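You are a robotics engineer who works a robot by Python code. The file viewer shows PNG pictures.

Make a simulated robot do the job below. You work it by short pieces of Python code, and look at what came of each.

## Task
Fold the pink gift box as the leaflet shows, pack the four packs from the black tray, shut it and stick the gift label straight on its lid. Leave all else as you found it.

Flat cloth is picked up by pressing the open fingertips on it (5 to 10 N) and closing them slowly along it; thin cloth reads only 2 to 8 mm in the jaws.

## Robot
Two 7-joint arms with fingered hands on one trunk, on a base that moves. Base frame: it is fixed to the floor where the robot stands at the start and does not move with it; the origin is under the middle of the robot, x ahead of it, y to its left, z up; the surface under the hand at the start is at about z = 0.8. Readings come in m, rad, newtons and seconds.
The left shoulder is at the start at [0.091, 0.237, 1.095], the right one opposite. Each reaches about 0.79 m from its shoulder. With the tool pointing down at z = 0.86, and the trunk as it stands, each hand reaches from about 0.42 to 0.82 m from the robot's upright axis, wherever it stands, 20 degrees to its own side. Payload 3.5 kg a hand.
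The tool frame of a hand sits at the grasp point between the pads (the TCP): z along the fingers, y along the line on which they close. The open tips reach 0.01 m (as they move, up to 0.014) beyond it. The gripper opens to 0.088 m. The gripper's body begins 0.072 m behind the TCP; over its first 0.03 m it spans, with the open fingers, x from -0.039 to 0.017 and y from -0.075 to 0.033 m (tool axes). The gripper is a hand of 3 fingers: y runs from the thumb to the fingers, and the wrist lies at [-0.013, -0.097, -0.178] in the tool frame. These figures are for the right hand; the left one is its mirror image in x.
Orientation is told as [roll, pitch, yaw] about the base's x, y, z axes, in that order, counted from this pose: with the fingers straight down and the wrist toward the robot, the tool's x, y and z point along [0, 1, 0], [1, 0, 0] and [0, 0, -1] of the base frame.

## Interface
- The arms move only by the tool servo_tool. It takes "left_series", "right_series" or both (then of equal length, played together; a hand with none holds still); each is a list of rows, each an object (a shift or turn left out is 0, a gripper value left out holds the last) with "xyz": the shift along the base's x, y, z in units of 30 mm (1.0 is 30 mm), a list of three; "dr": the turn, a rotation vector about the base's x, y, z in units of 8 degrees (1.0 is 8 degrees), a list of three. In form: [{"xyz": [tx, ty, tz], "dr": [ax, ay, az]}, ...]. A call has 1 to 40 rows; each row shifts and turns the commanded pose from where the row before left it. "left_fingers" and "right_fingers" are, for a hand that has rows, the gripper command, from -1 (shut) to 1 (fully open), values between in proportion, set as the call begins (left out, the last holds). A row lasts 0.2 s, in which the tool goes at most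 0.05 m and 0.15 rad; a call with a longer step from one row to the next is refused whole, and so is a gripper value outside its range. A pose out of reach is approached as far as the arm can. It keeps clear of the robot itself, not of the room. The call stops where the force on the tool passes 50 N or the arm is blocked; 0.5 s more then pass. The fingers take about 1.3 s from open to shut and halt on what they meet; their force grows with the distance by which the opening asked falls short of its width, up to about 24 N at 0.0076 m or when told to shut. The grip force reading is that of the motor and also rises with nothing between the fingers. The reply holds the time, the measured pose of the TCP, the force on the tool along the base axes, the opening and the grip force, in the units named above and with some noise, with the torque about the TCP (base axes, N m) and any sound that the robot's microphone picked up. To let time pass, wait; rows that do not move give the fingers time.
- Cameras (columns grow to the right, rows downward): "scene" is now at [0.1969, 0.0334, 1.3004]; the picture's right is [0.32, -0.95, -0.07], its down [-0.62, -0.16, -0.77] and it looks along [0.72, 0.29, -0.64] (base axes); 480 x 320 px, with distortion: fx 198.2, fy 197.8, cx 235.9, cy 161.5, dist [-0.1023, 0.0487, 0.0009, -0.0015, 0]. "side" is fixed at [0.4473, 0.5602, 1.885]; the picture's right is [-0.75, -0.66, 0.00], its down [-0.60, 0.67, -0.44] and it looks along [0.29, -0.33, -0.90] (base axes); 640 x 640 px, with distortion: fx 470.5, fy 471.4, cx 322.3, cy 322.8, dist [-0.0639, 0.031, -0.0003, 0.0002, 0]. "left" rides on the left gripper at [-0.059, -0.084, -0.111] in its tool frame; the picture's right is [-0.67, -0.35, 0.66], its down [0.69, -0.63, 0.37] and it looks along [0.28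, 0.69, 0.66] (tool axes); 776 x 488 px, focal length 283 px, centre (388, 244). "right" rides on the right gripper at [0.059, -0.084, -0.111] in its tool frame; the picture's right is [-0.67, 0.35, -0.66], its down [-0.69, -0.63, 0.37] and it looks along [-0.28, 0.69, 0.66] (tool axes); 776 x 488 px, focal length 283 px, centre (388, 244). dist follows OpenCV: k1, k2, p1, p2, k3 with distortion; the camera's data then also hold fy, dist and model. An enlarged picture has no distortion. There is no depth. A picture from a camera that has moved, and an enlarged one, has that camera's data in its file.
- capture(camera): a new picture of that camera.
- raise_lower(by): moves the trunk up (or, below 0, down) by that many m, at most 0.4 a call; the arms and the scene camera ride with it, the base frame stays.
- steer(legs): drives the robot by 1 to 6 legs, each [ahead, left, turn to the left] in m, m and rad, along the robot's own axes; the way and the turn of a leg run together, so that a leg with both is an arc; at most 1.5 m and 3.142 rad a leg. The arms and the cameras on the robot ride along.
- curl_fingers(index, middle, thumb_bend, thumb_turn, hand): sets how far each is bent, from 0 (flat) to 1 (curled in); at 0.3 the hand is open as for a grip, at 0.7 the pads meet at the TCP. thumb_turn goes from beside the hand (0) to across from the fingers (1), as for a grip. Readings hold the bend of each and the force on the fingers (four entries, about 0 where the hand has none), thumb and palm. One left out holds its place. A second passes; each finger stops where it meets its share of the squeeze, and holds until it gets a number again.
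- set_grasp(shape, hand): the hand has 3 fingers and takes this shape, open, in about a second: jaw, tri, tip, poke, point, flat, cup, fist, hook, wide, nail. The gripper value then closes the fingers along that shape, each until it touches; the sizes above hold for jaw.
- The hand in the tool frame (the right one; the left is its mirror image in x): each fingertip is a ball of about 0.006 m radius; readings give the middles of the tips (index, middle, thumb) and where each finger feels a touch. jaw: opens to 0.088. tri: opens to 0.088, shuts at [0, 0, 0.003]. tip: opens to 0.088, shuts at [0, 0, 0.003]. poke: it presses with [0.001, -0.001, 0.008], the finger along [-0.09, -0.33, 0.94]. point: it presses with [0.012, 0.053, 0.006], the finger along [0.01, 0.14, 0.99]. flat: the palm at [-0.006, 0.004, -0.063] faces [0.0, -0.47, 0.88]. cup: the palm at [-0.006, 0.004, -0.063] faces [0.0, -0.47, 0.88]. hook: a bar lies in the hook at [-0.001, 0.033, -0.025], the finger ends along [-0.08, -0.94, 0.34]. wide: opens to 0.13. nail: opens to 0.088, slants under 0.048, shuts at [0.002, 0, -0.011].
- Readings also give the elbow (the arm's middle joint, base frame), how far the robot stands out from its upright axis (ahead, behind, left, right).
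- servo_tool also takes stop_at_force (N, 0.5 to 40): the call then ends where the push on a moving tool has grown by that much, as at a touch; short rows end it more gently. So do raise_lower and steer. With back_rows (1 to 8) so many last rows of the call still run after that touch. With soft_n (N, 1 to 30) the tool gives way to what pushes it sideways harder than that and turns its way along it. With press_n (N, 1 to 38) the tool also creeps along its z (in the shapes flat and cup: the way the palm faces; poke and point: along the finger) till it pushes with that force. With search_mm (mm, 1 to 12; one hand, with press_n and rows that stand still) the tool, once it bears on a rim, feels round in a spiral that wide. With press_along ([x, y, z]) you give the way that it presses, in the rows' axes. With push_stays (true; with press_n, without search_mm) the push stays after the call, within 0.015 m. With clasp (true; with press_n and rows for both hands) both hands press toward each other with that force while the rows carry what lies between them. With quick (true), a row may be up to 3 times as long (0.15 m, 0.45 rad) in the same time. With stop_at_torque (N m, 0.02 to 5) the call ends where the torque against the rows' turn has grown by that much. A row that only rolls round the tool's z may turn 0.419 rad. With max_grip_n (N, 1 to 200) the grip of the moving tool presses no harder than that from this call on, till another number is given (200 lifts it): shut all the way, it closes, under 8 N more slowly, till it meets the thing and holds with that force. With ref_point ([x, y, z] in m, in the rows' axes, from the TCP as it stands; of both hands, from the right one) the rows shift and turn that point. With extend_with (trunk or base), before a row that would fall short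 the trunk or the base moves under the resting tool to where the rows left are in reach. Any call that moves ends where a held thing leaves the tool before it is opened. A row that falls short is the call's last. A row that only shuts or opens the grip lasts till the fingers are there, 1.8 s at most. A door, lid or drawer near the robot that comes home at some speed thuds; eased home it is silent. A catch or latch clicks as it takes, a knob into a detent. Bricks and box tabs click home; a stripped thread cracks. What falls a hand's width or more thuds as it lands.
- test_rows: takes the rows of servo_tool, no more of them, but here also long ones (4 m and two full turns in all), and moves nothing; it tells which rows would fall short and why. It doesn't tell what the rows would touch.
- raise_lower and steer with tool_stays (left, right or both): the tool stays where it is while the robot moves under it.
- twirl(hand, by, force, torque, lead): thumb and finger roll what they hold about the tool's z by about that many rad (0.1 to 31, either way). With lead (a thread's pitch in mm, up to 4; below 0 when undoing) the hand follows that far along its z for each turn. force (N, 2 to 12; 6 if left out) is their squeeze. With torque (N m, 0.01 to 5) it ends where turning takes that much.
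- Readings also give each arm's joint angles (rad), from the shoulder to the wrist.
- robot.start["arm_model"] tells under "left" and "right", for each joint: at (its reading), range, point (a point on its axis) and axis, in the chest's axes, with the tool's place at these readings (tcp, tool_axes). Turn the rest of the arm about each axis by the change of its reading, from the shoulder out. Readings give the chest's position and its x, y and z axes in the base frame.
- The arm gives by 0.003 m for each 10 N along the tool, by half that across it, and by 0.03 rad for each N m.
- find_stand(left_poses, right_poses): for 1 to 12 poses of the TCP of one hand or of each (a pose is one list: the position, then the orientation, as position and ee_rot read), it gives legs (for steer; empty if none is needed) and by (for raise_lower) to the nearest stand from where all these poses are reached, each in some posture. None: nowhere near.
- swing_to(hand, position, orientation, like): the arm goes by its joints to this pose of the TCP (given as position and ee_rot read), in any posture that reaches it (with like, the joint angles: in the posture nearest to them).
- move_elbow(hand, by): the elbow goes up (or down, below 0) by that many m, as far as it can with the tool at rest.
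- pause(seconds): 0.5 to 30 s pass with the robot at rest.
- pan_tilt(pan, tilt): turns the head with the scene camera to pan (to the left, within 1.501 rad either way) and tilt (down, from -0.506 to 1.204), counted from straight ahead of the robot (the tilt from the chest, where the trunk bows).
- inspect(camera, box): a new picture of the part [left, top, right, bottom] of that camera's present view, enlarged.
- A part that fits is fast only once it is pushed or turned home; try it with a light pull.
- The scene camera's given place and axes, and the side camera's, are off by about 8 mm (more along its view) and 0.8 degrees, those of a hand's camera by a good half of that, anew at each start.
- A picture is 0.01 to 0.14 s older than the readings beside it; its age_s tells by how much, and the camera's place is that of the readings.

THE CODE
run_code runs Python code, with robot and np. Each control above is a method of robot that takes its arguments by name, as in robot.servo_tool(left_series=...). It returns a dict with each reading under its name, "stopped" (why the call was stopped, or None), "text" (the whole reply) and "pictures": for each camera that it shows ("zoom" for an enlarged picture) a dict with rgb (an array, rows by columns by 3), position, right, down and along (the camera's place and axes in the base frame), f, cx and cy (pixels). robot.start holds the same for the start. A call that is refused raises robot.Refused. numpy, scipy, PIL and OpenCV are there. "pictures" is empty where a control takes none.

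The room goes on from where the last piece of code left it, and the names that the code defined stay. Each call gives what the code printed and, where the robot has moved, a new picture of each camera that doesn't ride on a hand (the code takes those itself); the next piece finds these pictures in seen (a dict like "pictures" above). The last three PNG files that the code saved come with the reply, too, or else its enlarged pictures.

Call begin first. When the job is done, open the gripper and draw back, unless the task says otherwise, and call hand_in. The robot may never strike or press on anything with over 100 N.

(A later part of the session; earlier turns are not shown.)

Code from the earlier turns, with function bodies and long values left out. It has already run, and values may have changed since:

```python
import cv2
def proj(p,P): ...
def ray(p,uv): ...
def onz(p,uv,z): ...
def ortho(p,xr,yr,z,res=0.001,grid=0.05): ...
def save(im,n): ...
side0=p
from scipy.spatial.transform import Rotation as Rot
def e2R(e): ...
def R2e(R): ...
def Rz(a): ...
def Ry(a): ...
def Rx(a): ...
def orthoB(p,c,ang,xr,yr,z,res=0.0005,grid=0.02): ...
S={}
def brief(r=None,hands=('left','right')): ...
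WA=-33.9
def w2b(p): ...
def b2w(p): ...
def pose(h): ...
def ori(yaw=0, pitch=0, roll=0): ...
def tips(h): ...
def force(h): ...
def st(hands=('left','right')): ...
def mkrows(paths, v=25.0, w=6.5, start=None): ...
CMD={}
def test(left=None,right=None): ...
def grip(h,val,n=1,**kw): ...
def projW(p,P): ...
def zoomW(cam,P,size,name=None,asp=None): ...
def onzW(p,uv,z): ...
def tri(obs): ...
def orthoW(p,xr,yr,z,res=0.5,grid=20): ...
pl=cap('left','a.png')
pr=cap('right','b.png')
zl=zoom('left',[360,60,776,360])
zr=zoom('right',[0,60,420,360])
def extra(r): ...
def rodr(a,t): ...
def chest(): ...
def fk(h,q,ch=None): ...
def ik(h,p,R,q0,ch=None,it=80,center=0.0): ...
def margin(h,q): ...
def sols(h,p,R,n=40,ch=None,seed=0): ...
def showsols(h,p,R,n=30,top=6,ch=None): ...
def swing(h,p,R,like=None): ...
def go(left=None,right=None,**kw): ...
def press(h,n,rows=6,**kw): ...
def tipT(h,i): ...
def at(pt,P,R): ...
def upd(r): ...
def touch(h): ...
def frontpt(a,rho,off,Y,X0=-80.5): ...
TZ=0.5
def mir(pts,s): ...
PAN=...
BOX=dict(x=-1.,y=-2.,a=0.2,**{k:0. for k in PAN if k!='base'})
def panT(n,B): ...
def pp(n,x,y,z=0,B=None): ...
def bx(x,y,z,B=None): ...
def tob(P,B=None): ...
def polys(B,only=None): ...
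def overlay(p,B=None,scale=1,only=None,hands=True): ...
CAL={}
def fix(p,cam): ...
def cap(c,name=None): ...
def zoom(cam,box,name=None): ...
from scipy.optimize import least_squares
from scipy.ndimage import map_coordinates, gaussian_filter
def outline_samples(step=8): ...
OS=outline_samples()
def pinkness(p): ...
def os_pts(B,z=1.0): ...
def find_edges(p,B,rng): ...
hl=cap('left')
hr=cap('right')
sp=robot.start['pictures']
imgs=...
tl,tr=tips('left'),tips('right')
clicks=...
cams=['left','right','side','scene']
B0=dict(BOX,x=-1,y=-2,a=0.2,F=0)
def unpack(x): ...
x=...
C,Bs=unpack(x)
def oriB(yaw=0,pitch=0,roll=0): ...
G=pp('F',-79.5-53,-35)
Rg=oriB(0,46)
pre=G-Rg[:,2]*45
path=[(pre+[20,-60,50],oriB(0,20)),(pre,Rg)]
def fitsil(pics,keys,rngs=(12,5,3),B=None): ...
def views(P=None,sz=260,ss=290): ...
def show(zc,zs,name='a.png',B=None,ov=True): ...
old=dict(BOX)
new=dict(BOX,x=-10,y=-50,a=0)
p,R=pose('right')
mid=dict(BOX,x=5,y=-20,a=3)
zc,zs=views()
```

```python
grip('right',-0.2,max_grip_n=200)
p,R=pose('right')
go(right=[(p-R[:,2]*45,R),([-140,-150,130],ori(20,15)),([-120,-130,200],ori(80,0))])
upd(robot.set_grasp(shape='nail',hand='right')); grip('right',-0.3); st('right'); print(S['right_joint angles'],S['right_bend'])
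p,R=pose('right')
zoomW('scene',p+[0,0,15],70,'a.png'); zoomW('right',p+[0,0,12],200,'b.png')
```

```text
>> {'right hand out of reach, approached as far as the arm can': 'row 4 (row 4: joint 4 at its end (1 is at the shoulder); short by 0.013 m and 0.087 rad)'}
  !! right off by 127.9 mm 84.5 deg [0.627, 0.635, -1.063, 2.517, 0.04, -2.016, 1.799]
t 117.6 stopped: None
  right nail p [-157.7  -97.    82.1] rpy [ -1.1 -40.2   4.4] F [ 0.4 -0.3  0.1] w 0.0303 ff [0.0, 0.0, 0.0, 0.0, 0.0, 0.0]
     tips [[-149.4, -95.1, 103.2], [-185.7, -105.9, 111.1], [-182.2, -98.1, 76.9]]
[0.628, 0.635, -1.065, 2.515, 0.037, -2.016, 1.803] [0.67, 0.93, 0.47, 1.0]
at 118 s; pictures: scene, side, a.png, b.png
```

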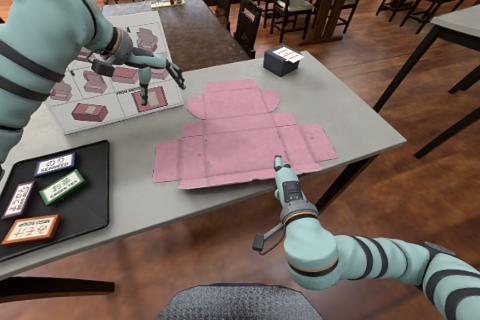

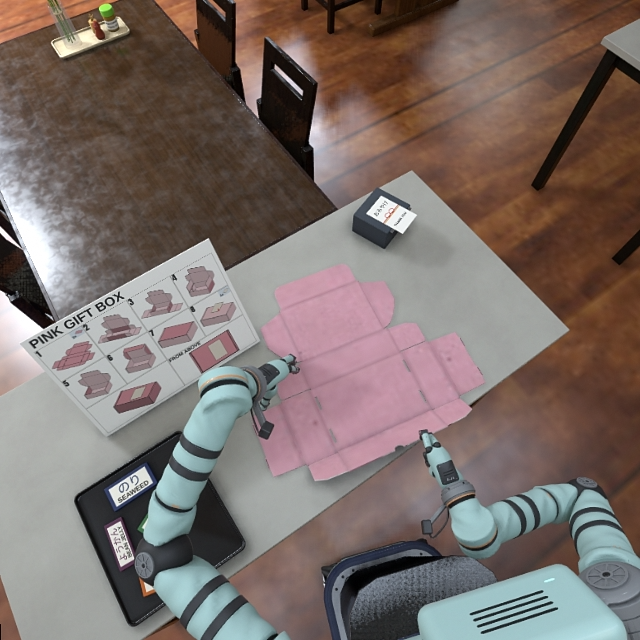

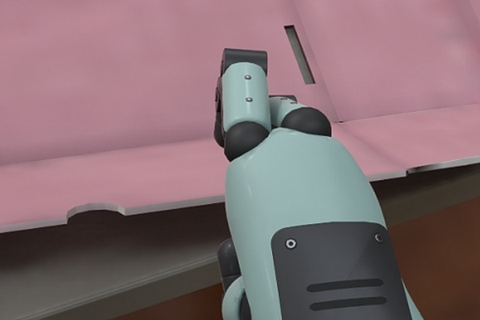

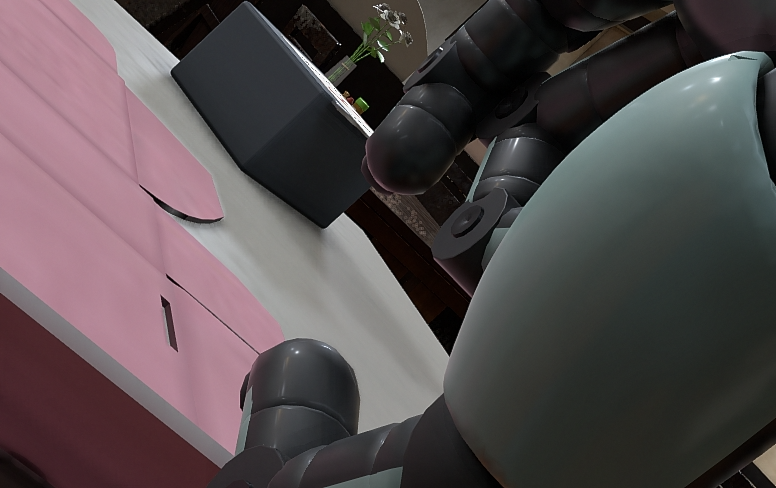

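```python
class Short(Exception): pass
def go(left=None,right=None,v=25.,w=6.5,lf=None,rf=None,hold=0,cont=False,chk=True,quiet=False,**kw):
    paths={}
    for h,x in (('left',left),('right',right)):
        if x is not None: paths[h]=x if isinstance(x,list) else [x]
    if chk:
        rows,_=mkrows(paths,60,20)
        if len(next(iter(rows.values())))<=40:
            t=robot.test_rows(**{h+'_series':rows[h] for h in rows})['text']
            if 'fall short' in t: raise Short(t.split('fingertips')[0])
    rows,cur=mkrows(paths,v,w,start=CMD if cont else None)
    for h in rows: rows[h]+=[{'xyz':[0,0,0]}]*hold
    n=len(next(iter(rows.values())))
    for i in range(0,n,40):
        a={h+'_series':rows[h][i:i+40] for h in rows}
        if i==0:
            if lf is not None: a['left_fingers']=lf
            if rf is not None: a['right_fingers']=rf
        r=upd(robot.servo_tool(**a,**kw))
        if any('out of reach' in k for k in r):
            for h in rows: CMD[h]=pose(h)
            raise Short('fell short')
        if r['stopped']:
            if not quiet: print('STOP:',r['stopped'][:110])
            for h in rows: CMD[h]=pose(h)
            if 'stop_at_force' not in kw and 'stop_at_torque' not in kw: raise Short(r['stopped'])
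            return r
    CMD.update(cur)
    if 'press_n' not in kw:
        for h in paths:
            e=np.linalg.norm(pose(h)[0]-CMD[h][0]); a=np.degrees(Rot.from_matrix(pose(h)[1]@CMD[h][1].T).magnitude())
            if e>6 or a>3: print('  !! %s off by %.1f mm %.1f deg'%(h,e,a),S[h+'_joint angles'])
    return r
go(right=[([-120,-130,95],ori(10,25)),([-90,-160,120],ori(30,0)),([-60,-130,170],ori(80,0))])
st('right'); print(S['right_joint angles'],S['right_bend'])
p,R=pose('right')
zoomW('scene',p+[0,0,15],70,'a.png')
```

```text
t 121.5 stopped: None
  right nail p [ -59.9 -129.2  169. ] rpy [-0.   0.2 80. ] F [ 0.3 -0.1 -0.1] w 0.0303 ff [0.1, 0.0, 0.1, 0.1, 0.0, 0.0]
     tips [[-57.4, -108.7, 179.8], [-53.1, -133.5, 209.5], [-65.5, -150.8, 179.9]]
[1.08, 0.487, -0.099, 1.731, 2.196, -2.442, 0.463] [0.66, 0.93, 0.48, 1.0]
at 121 s; pictures: scene, side, a.png
```

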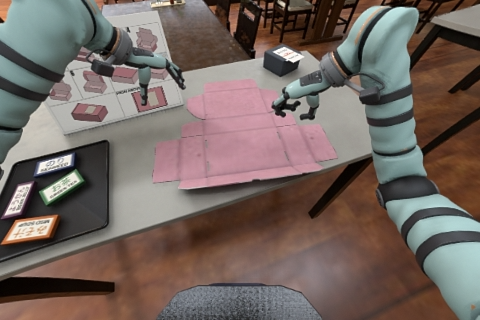

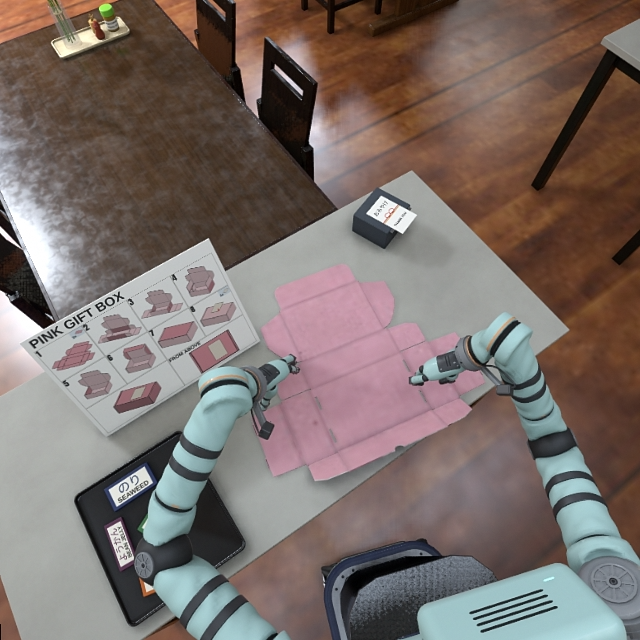

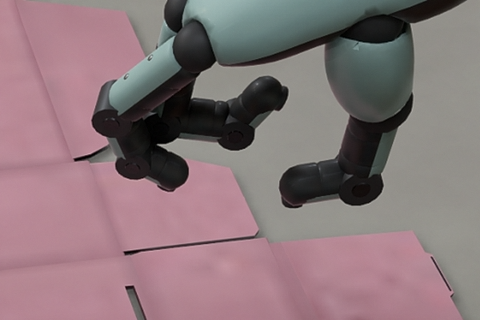

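```python
def hold(h,x,y,yaw,n=15,pitch=1.5,z0=60,via=None):
    R=oriB(yaw,pitch)
    go(**{h:(via or [])+[(bx(x,y,z0),R),(bx(x,y,17),R)]})
    press(h,n,10,push_stays=True); st(h)
grip('left',1)
hold('left',-10,35,-45,z0=110)
upd(robot.curl_fingers(index=1.0,hand='right')); st('right'); print(S['right_fingertips'])
th=tipT('right',2)
Rn=oriB(60,-5); P0=bx(205-0.5*16,-168-0.87*16,22)
test(right=[at(th,P0+[0,-30,80],Rn),at(th,P0,Rn),at(th,P0+[10,20,-15],Rn)])
```

```text
t 126.7 stopped: None
  left jaw p [-31.6   0.6   9.8] rpy [ -0.   -2.2 -35.2] F [-1.8  2.9 15.8] w 0.0868 ff [0.0, 9.6, 0.0, 0.1, 5.8, 0.0]
     tips [[5.3, -31.7, 9.5], [14.9, -21.4, 8.8], [-72.8, 29.6, 6.6]]
t 128.7 stopped: None
  right fingers p [ -61.6 -129.   170.2] rpy [-0.1  0.1 80. ] F [ 0.6  0.  -0.4] w 0.0227 ff [0.0, 0.0, 0.0, 0.0, 0.1, 0.1]
     tips [[-67.0, -135.6, 216.0], [-54.8, -133.4, 210.7], [-67.2, -150.7, 181.0]]
[[0.0041, -0.0075, -0.0458], [-0.0075, -0.0032, -0.0405], [0.0017, -0.0223, -0.0108]]
right hand would fall short: row 2, 3, 4 (row 2: the arm is stretched; short by 0.105 m and 0.07 rad; no clear posture reaches the last pose from here; it does with the base 0.1 m ahead and 0.0 to the left and the trunk moved by -0.15; with extend_with the robot looks for a place from which the rows are in reach)
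right fingertips at the last pose, as now bent (base frame): [[0.719, 0.018, 0.839], [0.729, 0.011, 0.833], [0.706, 0.006, 0.806]]
at 129 s; pictures: scene, side
```

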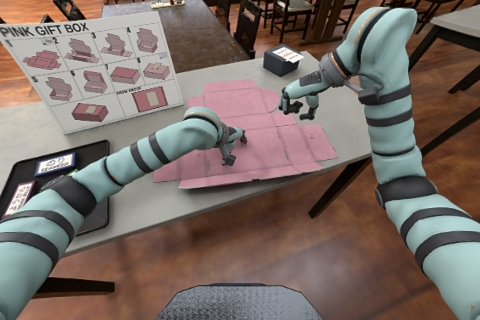

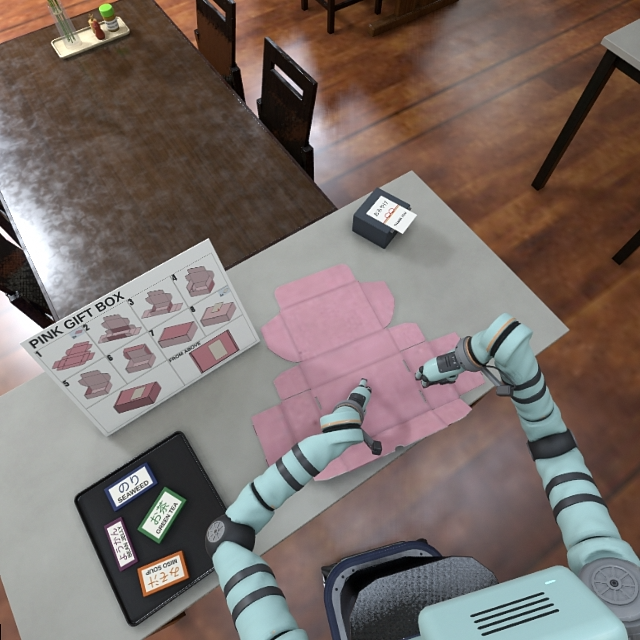

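```python
a=zoom('side',[300,440,600,640],'a.png'); b=zoom('scene',[130,190,340,320],'b.png')
```

```text
at 129 s; pictures: a.png, b.png
```

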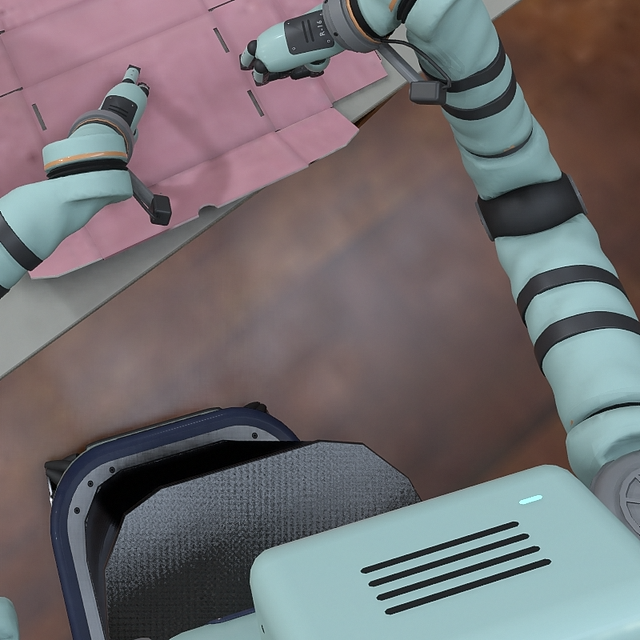

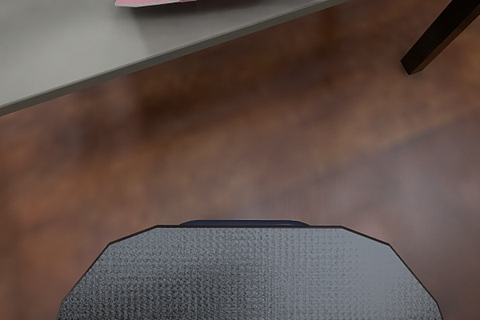

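```python
for ua,ub in [((157,489),(157,226)),((318,441),(340,226)),((122,515),(108,243)),((363,443),(390,244))]:
    print(tri([(a,ua),(b,ub)]))
rp=b2w([*S['robot x, y, heading'][:2],0.8]); print('robot axis',rp)
zs=zoom('side',[150,300,580,640])
e1=onzW(b,(0,105),0.5); e2=onzW(b,(330,0),0.5); print(e1,e2)
```

```text
(array([-381.696,   70.204,   24.396]), array([0.8, 0.8]))
(array([-380.322,  -89.429,   38.073]), array([0.2, 0.2]))
(array([-393.973,  108.992,   32.559]), array([0.3, 0.3]))
(array([-392.663, -130.999,   35.595]), array([0., 0.]))
robot axis [-579.005  -13.659    0.   ]
[-272.004  255.768    0.5  ] [-141.542 -114.193    0.5  ]
at 129 s; pictures: 166_zoom.png
```

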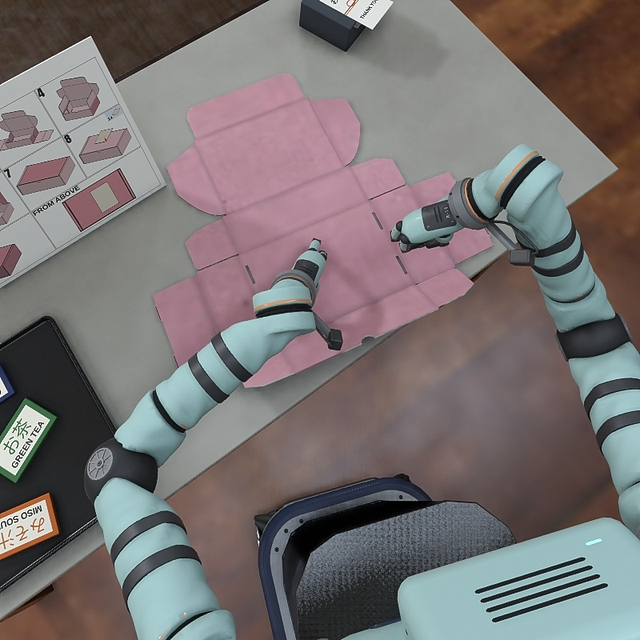

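```python
def robotW():
    x,y,h=S['robot x, y, heading']; return b2w([x,y,0.8])[:2],np.degrees(h)-WA
def drive(P,a,**kw):
    p,h=robotW(); d=Rz(h).T[:2,:2]@(np.array(P[:2],float)-p)/1000
    legs=[[float(d[0]),float(d[1]),0.]]
    if abs(a-h)>0.5: legs.append([0,0,float(np.radians(a-h))])
    r=upd(robot.steer(legs=legs,**kw)); print('robot',robotW(),r['stopped'])
    for h in ('left','right'): CMD[h]=pose(h)
p,R=pose('left'); go(left=(p+[-30,20,110],R))
drive(bx(-480,-10,0),BOX['a'])
hold('left',-10,35,-45,z0=100)
test(right=[at(th,P0+[0,-30,80],Rn),at(th,P0,Rn),at(th,P0+[10,20,-15],Rn)])
```

```text
!! left off by 7.4 mm 0.6 deg [1.218, 0.714, -0.778, 1.979, 1.403, -1.702, 1.197]
robot (array([-486.915, -114.666]), np.float64(9.721181045479259)) None
t 136.7 stopped: None
  left jaw p [-32.    1.2  10.5] rpy [  0.1  -1.8 -35.6] F [-3.1  2.7 17.6] w 0.0813 ff [0.0, 7.1, 0.1, 0.0, 10.3, 0.0]
     tips [[4.6, -31.3, 9.8], [14.6, -21.2, 9.9], [-72.8, 30.5, 8.0]]
every row is in reach
right fingertips at the last pose, as now bent (base frame): [[0.721, 0.021, 0.844], [0.729, 0.01, 0.835], [0.706, 0.005, 0.807]]
at 137 s; pictures: scene, side
```

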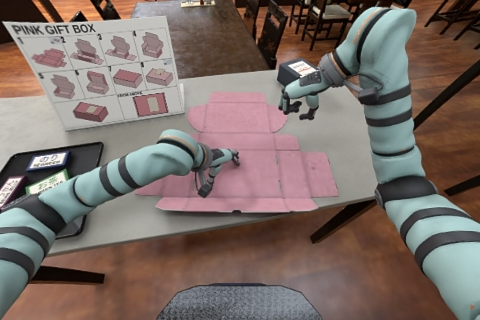

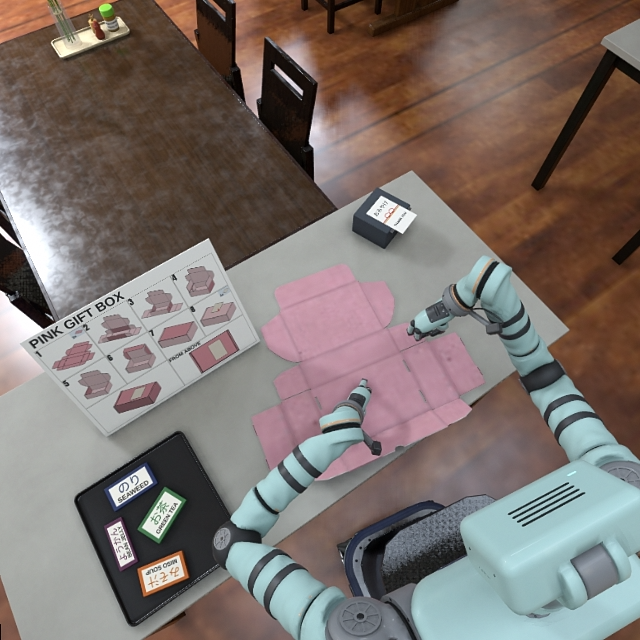

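```python
go(right=[at(th,P0+[0,-30,80],Rn),at(th,P0,Rn)])
go(right=at(th,P0+[0,0,-10],Rn),v=5); st('right')
press('right',2.5,10); st('right'); print(touch('right'),S.get('right_touch'))
zoomW('scene',P0,70,'a.png'); zoomW('right',P0+[0,0,-15],250,'b.png')
```

```text
t 143.5 stopped: None
  right fingers p [ 216.1 -159.7   -1.2] rpy [ 0.1  4.8 69.4] F [-0.3 -0.8  0.7] w 0.0264 ff [0.0, 0.0, 0.1, 0.0, 0.0, 0.0]
     tips [[211.5, -157.8, 48.4], [223.2, -162.2, 39.4], [207.0, -179.1, 11.4]]
t 145.7 stopped: None
  right fingers p [ 215.6 -160.    -5.8] rpy [ 0.   4.9 69.4] F [ 1.5 -0.6  2.6] w 0.026 ff [0.1, 0.0, 0.0, 0.0, 2.6, 0.1]
     tips [[211.0, -158.1, 43.8], [222.7, -162.5, 34.8], [208.8, -178.9, 8.4]]
[None, None, [204.8, -174.0, 0.8]] [None, None, [0.0052, -0.0174, -0.0051]]
at 146 s; pictures: scene, side, a.png, b.png
```

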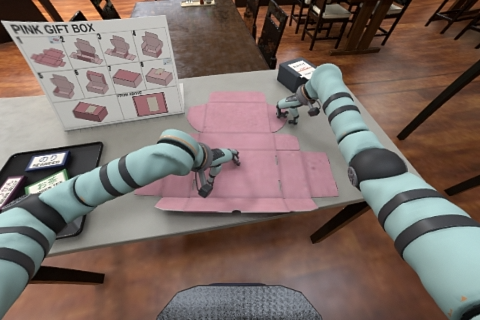

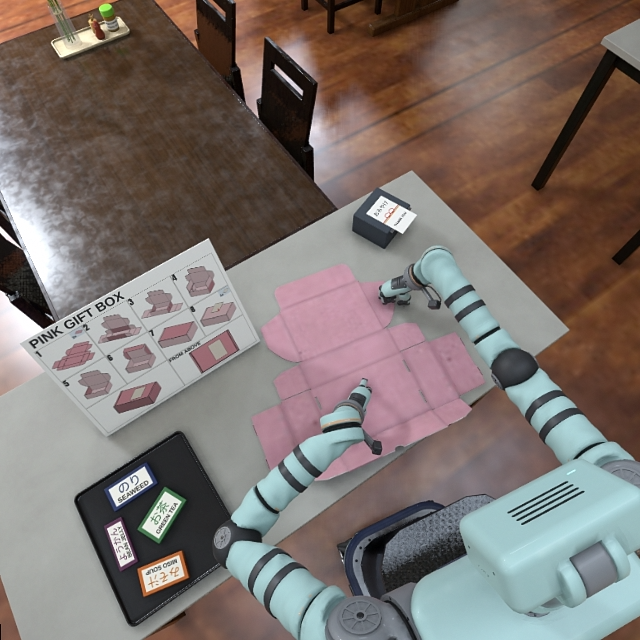

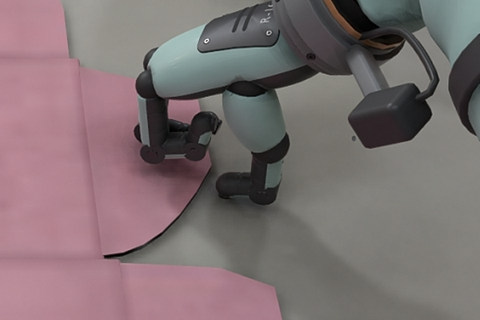

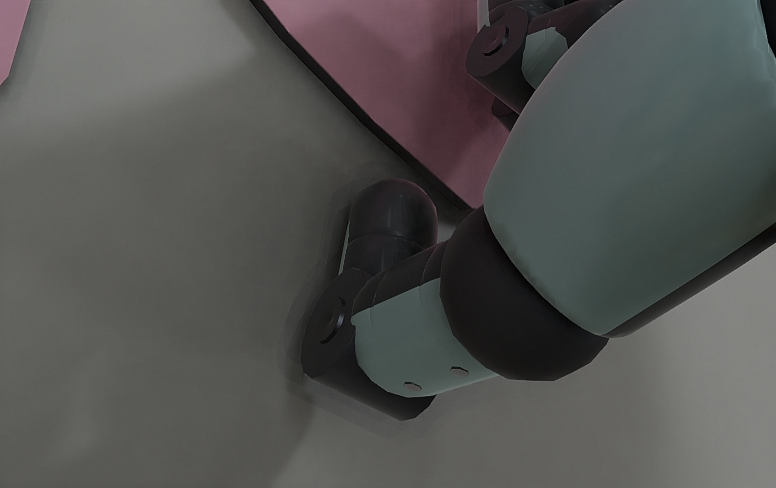

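```python
d=Rz(69.4)@np.array([1.,0,0])
for i in range(4):
    p,R=pose('right')
    go(right=(p+d*5,R),v=1.7,press_n=1.5,chk=False)
    print(tips('right')[2].round(1),force('right').round(1),S['right_finger forces'],touch('right'))
    if np.linalg.norm(force('right')[:2])>5: break
zoomW('scene',P0,70,'a.png'); zoomW('right',tips('right')[2],250,'b.png')
```

```text
[ 210.  -174.7    6.2] [-0.2 -1.   0.7] [0.0, 0.0, 0.0, 0.0, 1.1, 0.0] [None, None, [206.9, -169.5, -0.8]]
[ 212.9 -170.8    8.1] [-0.8 -0.9  1.7] [0.1, 0.1, 0.0, 0.1, 2.9, 0.0] [None, None, [212.2, -166.7, 4.1]]
[ 214.  -167.8    7.6] [-0.6 -3.6  2.9] [0.0, 0.0, 0.0, 0.1, 3.7, 0.0] [None, None, [215.2, -163.5, 2.7]]
[ 216.6 -163.5    8.4] [ 0.2 -5.5  3.4] [0.1, 0.0, 0.0, 0.0, 6.0, 0.0] [None, None, [218.0, -160.5, 4.0]]
at 153 s; pictures: scene, side, a.png, b.png
```

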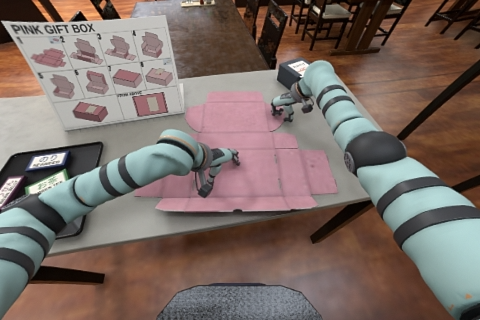

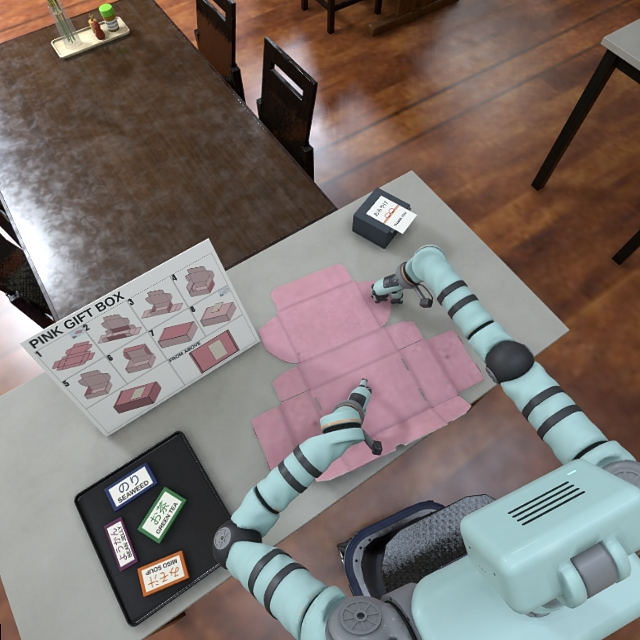

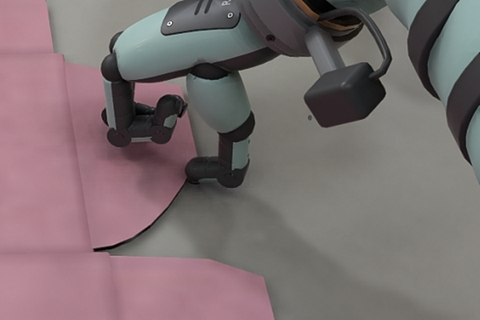

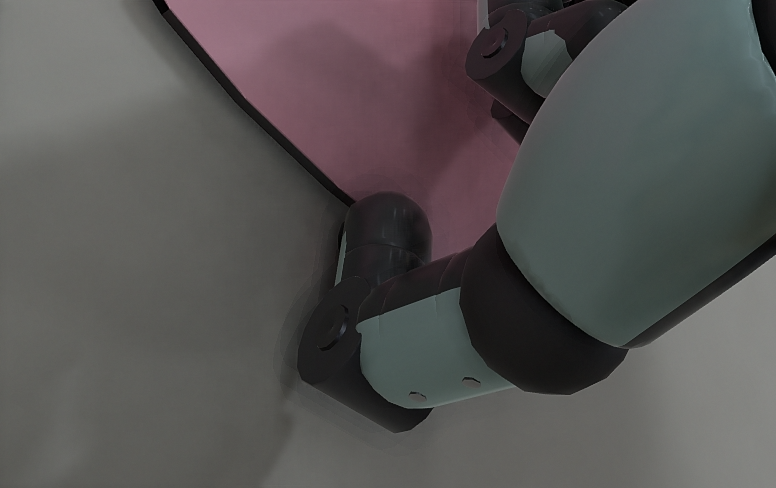

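```python
for i in range(3):
    p,R=pose('right')
    go(right=(p+d*0.8+[0,0,7],R),v=2,chk=False)
    print(tips('right')[2].round(1),force('right').round(1),S['right_finger forces'],touch('right'))
zoomW('scene',P0,120,'a.png'); zoomW('right',tips('right')[2],250,'b.png')
```

```text
[ 215.  -157.6   12.5] [ 0.1  0.3 -0.8] [0.0, 0.0, 0.0, 0.0, 0.0, 0.0] None
[ 216.9 -159.1   19.5] [ 0.7 -0.1 -0.6] [0.0, 0.1, 0.0, 0.0, 0.1, 0.1] None
[ 216.2 -157.7   26.9] [ 0.2 -0.1 -0.1] [0.0, 0.0, 0.1, 0.0, 0.0, 0.0] None
at 161 s; pictures: scene, side, a.png, b.png
```

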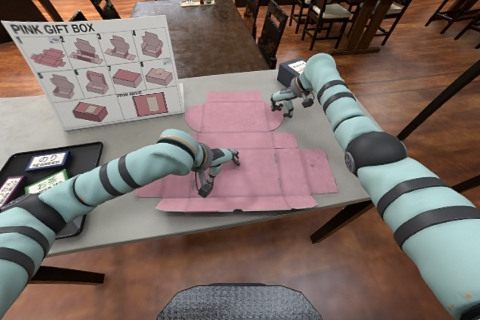

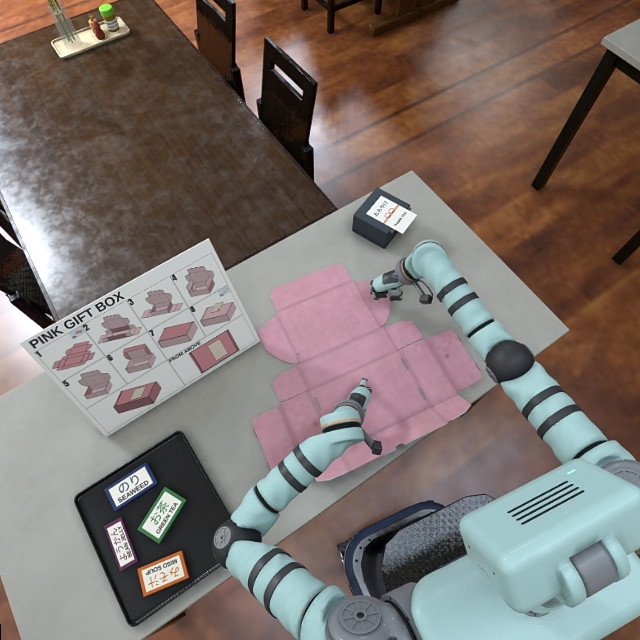

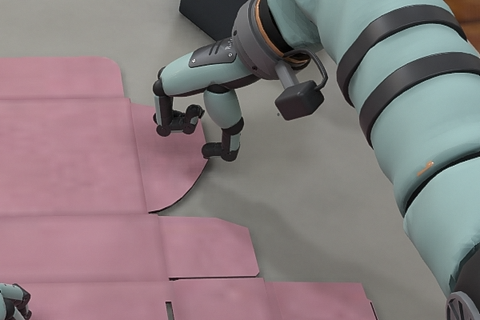

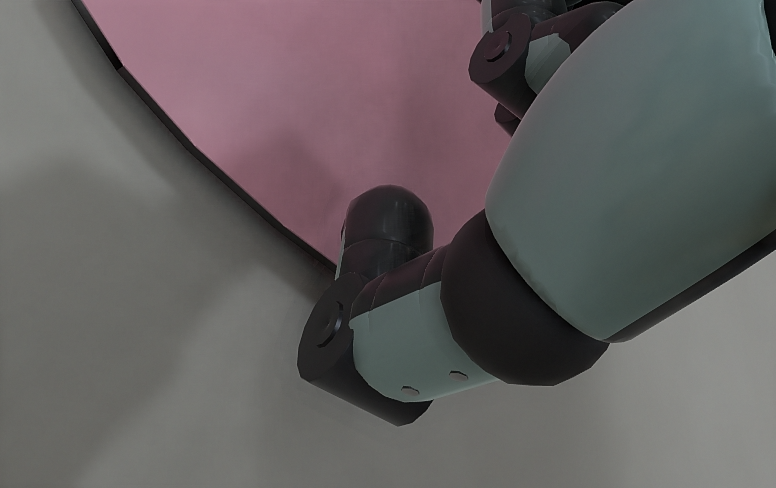

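```python
p,R=pose('right')
go(right=[(p+[0,-20,60],R),(bx(100,-260,130),oriB(70,10))])
upd(robot.set_grasp(shape='flat',hand='right'))
upd(robot.curl_fingers(thumb_bend=0.9,thumb_turn=0.8,hand='right')); st('right'); print(S['right_fingertips'],S['right_joint angles'])
p,R=pose('left'); go(left=(p+[0,0,80],R))
zc,zs=views(); BOX.update(fitsil([zc,zs],['x','y','a','F'])); show(zc,zs)
zoomW('scene',pose('right')[0]+[0,0,30],130,'b.png')
```

```text
t 168.5 stopped: None
  right fingers p [ 123.6 -271.9  129.8] rpy [  0.5 -10.   78.9] F [ 0.3  0.6 -0.5] w 0.0494 ff [0.1, 0.0, 0.0, 0.1, 0.0, 0.1]
     tips [[129.3, -196.4, 161.4], [149.5, -190.6, 160.6], [83.8, -241.3, 169.4]]
[[0.0092, 0.0794, -0.018], [-0.0096, 0.0888, -0.0158], [0.0453, 0.0288, -0.0347]] [0.949, 0.559, 0.229, 1.443, 2.059, -2.316, 0.01]
fit {'x': np.float64(-15.4), 'y': np.float64(-30.2), 'a': np.float64(11.2), 'F': np.float64(40.8)} [119, 166] res 0.28
at 170 s; pictures: scene, side, a.png, b.png
```

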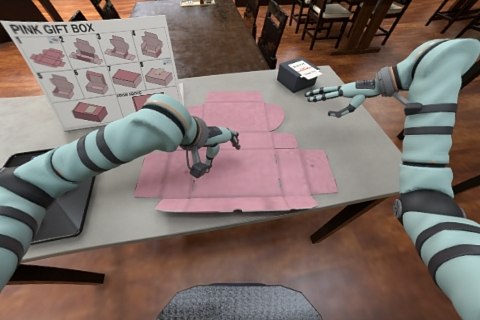

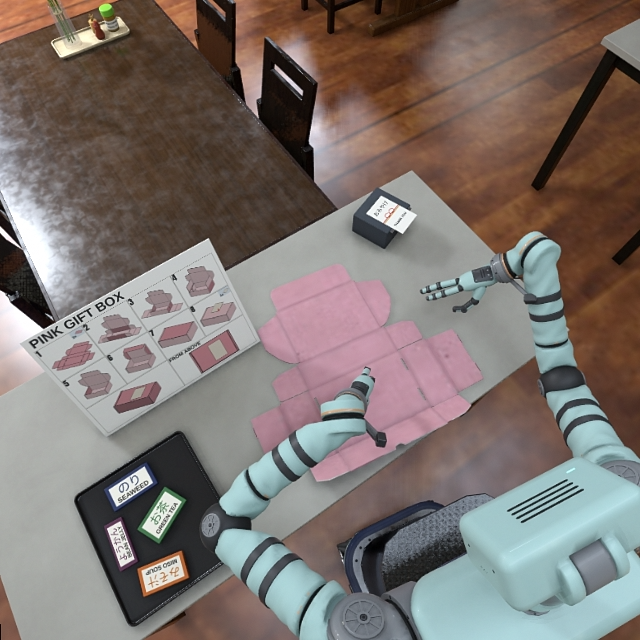

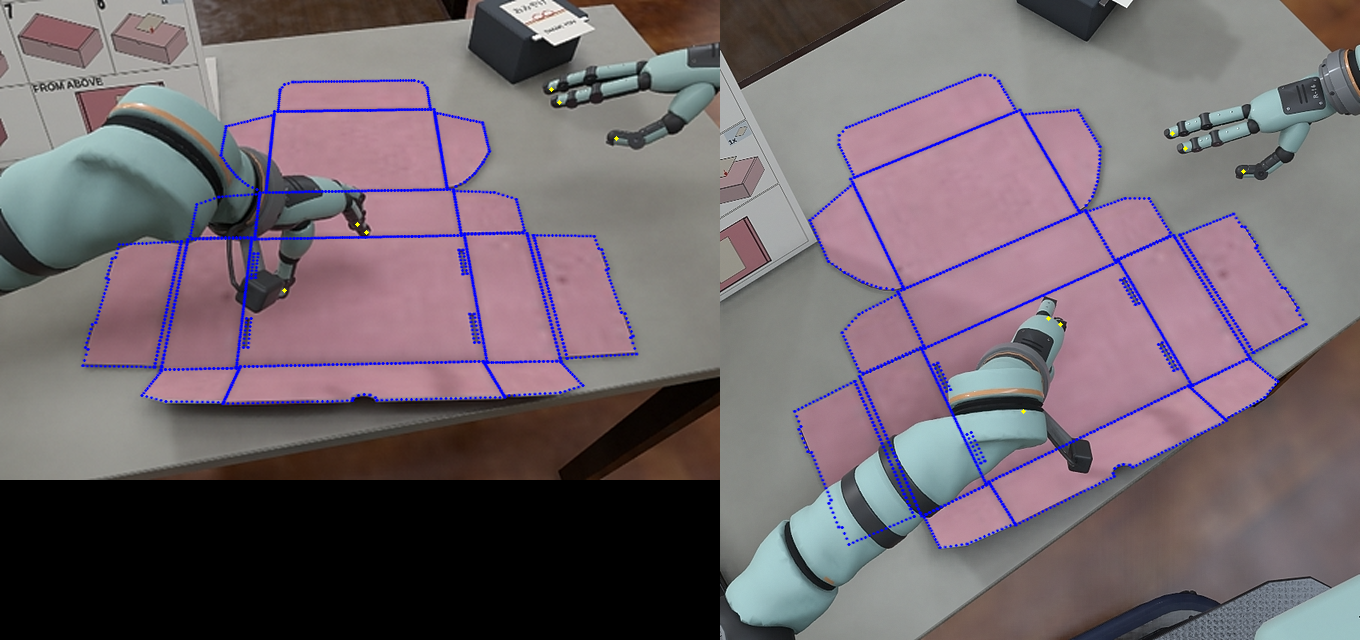

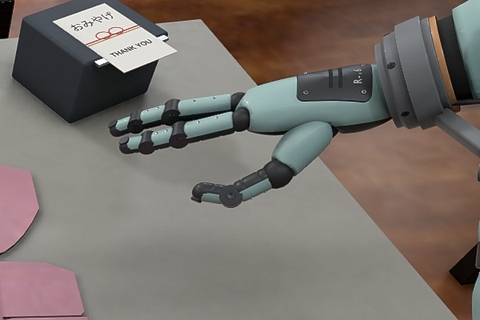

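```python
upd(robot.set_grasp(shape='poke',hand='right'))
upd(robot.curl_fingers(index=0.04,middle=0.04,hand='right')); print(S['right_fingertips'])
zoomW('scene',pose('right')[0]+[0,0,30],130,'b.png')
mid=tipT('right',1); idx=tipT('right',0)
def lidpt(Bang,lid,xf,y,off): return pp('lid',xf,y,-off,dict(BOX,B=Bang,lid=lid))
path=[at(mid,bx(190,-230,50),oriB(60,20)),at(mid,bx(225,-125,35),oriB(60,25))]
for Bg,yaw in [(20,62),(40,68),(60,76),(75,82),(90,88)]:
    path.append(at(mid,lidpt(Bg,8,215,-120,15),oriB(yaw,25)))
path.append(at(mid,pp('B',79.5+56,-100,-10,dict(BOX,B=60)),oriB(90,25)))
path.append(at(mid,pp('B',79.5+56,-100,-10,dict(BOX,B=115)),oriB(90,25)))
r=test(right=path)
```

```text
[[0.0064, 0.0393, 0.0046], [-0.0088, 0.0476, -0.0051], [0.0055, -0.0032, -0.0338]]
every row is in reach
right fingertips at the last pose, as now bent (base frame): [[0.59, 0.13, 0.844], [0.605, 0.127, 0.856], [0.57, 0.079, 0.861]]
at 173 s; pictures: scene, side, b.png
```

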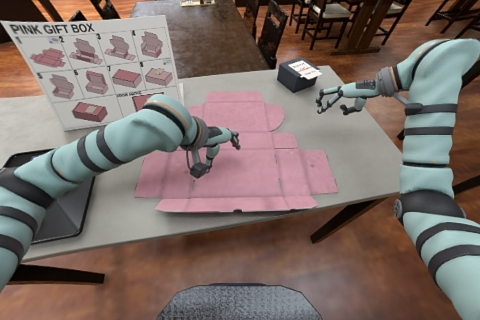

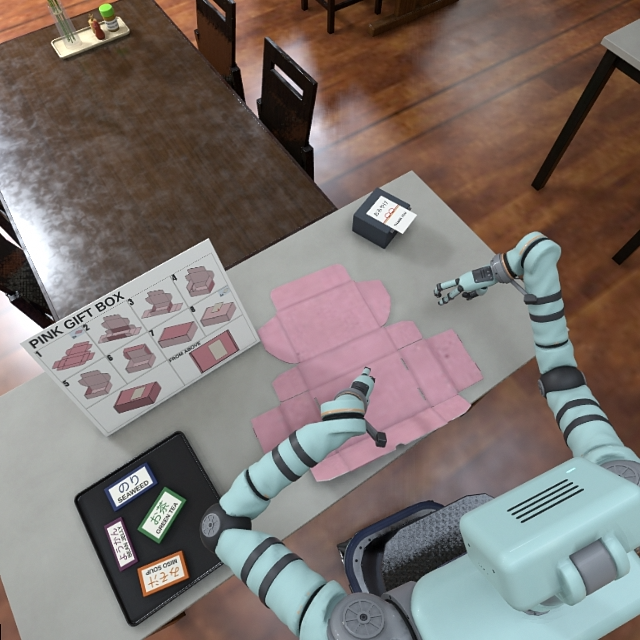

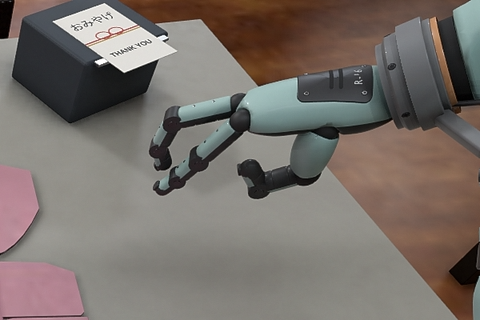

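```python
print(S['right_bend'])
upd(robot.pause(seconds=1)); print(S['right_bend'],S['right_fingertips'])
upd(robot.curl_fingers(index=0.0,middle=0.0,hand='right')); print(S['right_bend'],S['right_fingertips'])
zoomW('scene',pose('right')[0]+[0,0,30],130,'b.png')
```

```text
[0.36, 0.34, 1.0, 1.0]
[0.25, 0.18, 1.0, 1.0] [[0.0074, 0.0553, 0.0002], [-0.0087, 0.0684, -0.0044], [0.0055, -0.0032, -0.0338]]
[0.1, 0.0, 1.0, 1.0] [[0.0087, 0.0708, -0.0093], [-0.0094, 0.0895, -0.0156], [0.0055, -0.0032, -0.0338]]
at 175 s; pictures: scene, side, b.png
```

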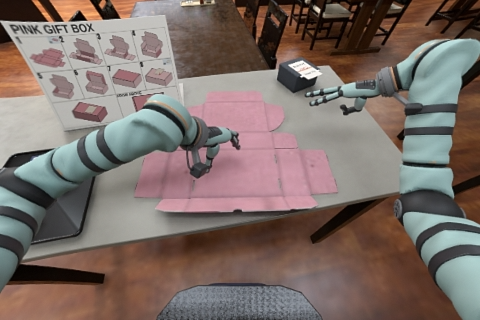

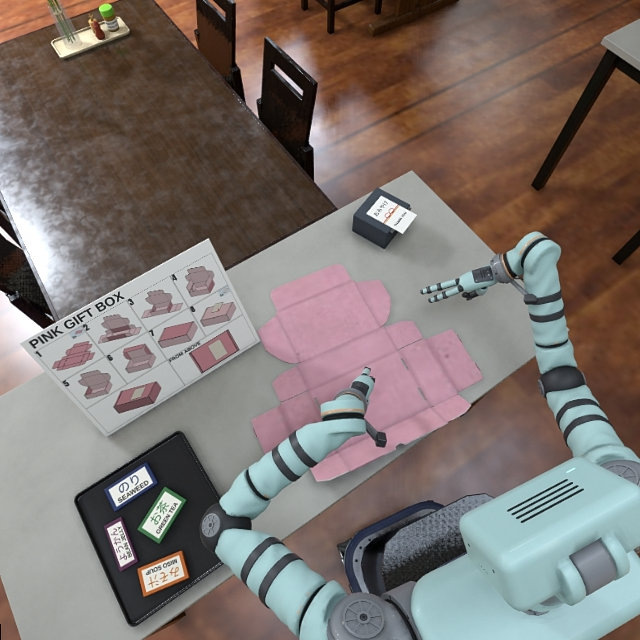

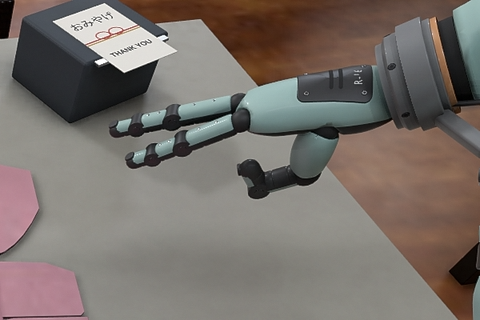

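```python
upd(robot.pause(seconds=0.6)); print(S['right_fingertips'])
grip('left',1)
Rl=oriB(-88,1)
def fpt(a,rho,off,Y): return pp('F',-79.5-rho,Y,off,dict(BOX,F=a))
ctr=np.array([0,0,2.5])
path=[at(ctr,fpt(41,60,8,10)+[0,0,50],Rl),at(ctr,fpt(41,60,12,10),Rl)]
test(left=path+[at(ctr,fpt(11,60,8,10),Rl)])
go(left=path); st('left')
for a in (30,20):
    go(left=at(ctr,fpt(a,60,8,10),Rl),v=3); print(S['left_finger forces'],touch('left'))
zc,zs=views(); show(zc,zs,ov=False)
```

```text
[[0.0084, 0.0782, -0.0171], [-0.0085, 0.0871, -0.0152], [0.0055, -0.0032, -0.0338]]
every row is in reach
left fingertips at the last pose, as now bent (base frame): [[0.44, 0.261, 0.821], [0.453, 0.255, 0.82], [0.479, 0.352, 0.82]]
t 178.6 stopped: None
  left jaw p [-132.6  -44.3   50.3] rpy [ -0.3  -0.8 -76.9] F [-0.1  0.1 -0.2] w 0.0859 ff [0.0, 0.1, 0.1, 0.1, 0.0, 0.0]
     tips [[-126.5, -92.9, 48.8], [-112.7, -91.3, 48.0], [-144.4, 3.7, 48.8]]
[0.1, 0.1, 0.1, 0.0, 1.4, 0.0] [None, None, [-155.6, 5.0, 34.5]]
[0.6, 0.0, 0.1, 0.0, 1.3, 0.1] [[-143.7, -95.9, 27.6], None, [-162.9, 3.0, 26.6]]
at 181 s; pictures: scene, side, a.png
```

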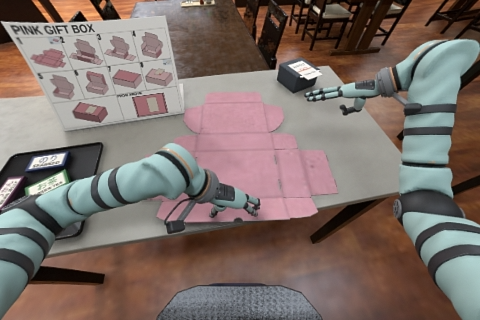

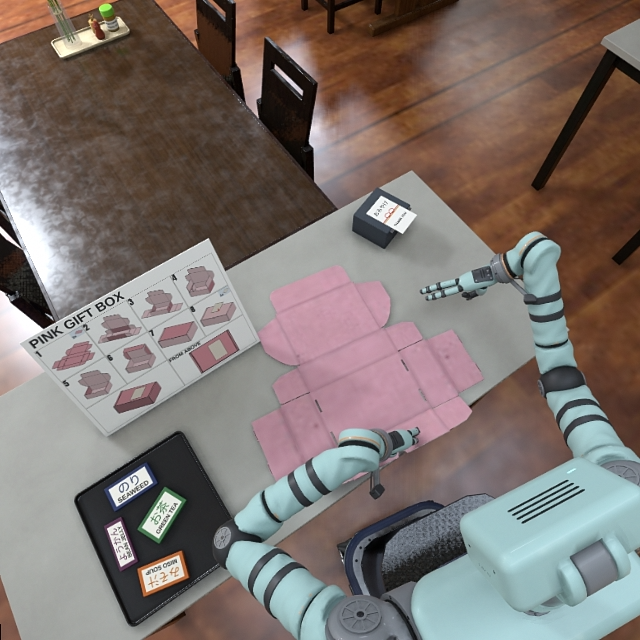

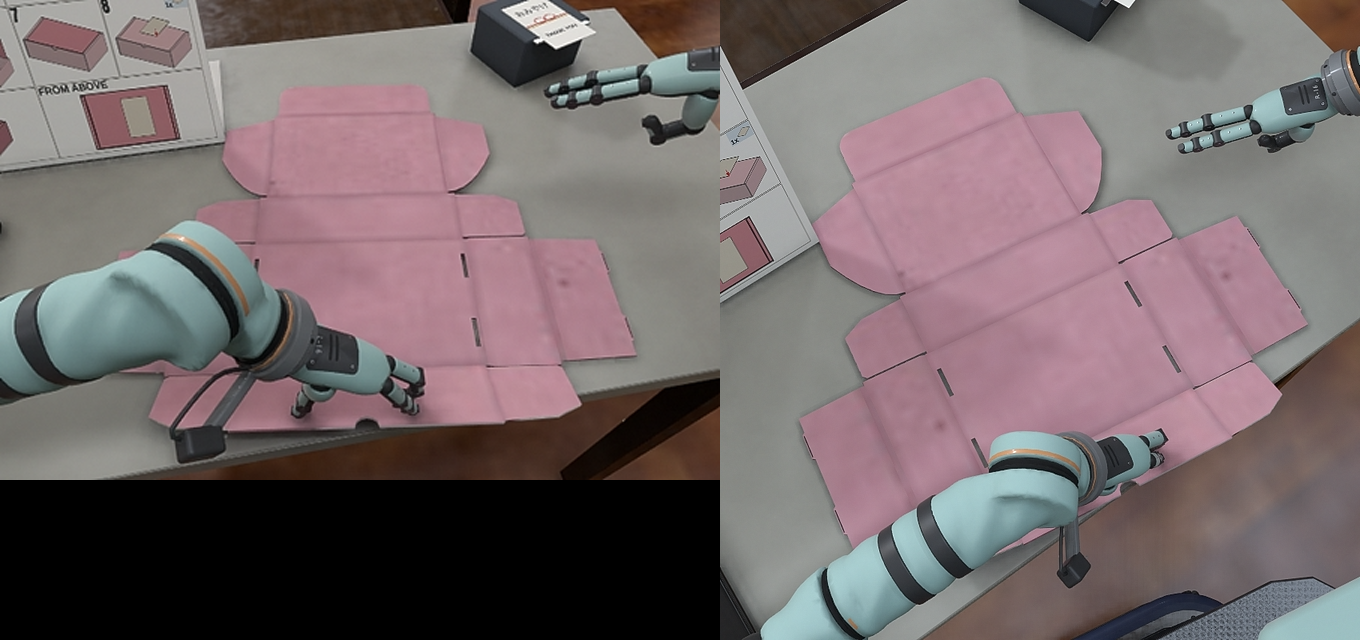

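```python
def panT(n,B):
    par,hp,ax,_=PAN[n]
    if par is None:
        R=np.eye(3); t=np.zeros(3)
        for k,a,h in (('tf',[0,-1.,0],[-79.5,0,0]),('tb',[0,1.,0],[79.5,0,0]),('tr',[1.,0,0],[0,-123.5,0]),('tl',[-1.,0,0],[0,123.5,0])):
            if B.get(k):
                Ri=rodr(np.array(a),np.radians(B[k])); h=np.array(h,float); t=t+R@(h-Ri@h); R=R@Ri
        return Rz(B['a'])@R,Rz(B['a'])@t+np.array([B['x'],B['y'],TZ+1.2+B.get('z',0)])
    R,t=panT(par,B); Ri=rodr(np.array([ax[0],ax[1],0.]),np.radians(B[n])); h=np.array([hp[0],hp[1],0.])
    return R@Ri,t+R@(h-Ri@h)
BOX.update(tf=0.,tb=0.,tr=0.,tl=0.,z=0.)
def fitsil(pics,keys,rngs=(12,5,3),B=None):
    B=dict(B or BOX); x=np.array([B[k] for k in keys],float)+1e-3
    for rng in rngs:
        B.update(zip(keys,x)); E=[find_edges(p,B,rng) for p in pics]; x0=x.copy()
        def f(x):
            P=os_pts(dict(B,**dict(zip(keys,x))))[0]; r=[(x-x0)*0.05]
            for p,e in zip(pics,E):
                if e: r.append(((projW(p,P[[i for i,_,_ in e]])-np.array([a for _,a,_ in e]))*np.array([a for _,_,a in e])).sum(1))
            return np.concatenate(r)
        o=least_squares(f,x,loss='cauchy'); x=o.x
    B.update(zip(keys,map(float,x))); print('fit',{k:round(B[k],1) for k in keys},[len(e) for e in E],'res %.2f'%np.median(np.abs(o.fun)))
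    return B
hr=cap('right','b.png')
Bt=fitsil([zc,zs,hr],['x','y','a','F','tf','B','lid'],B=dict(BOX,F=20)); show(zc,zs,B=Bt)
```

```text
fit {'x': -21.2, 'y': -30.5, 'a': 11.8, 'F': 23.9, 'tf': 0.3, 'B': 1.9, 'lid': -2.4} [109, 141, 42] res 0.30
at 181 s; pictures: b.png, a.png
```

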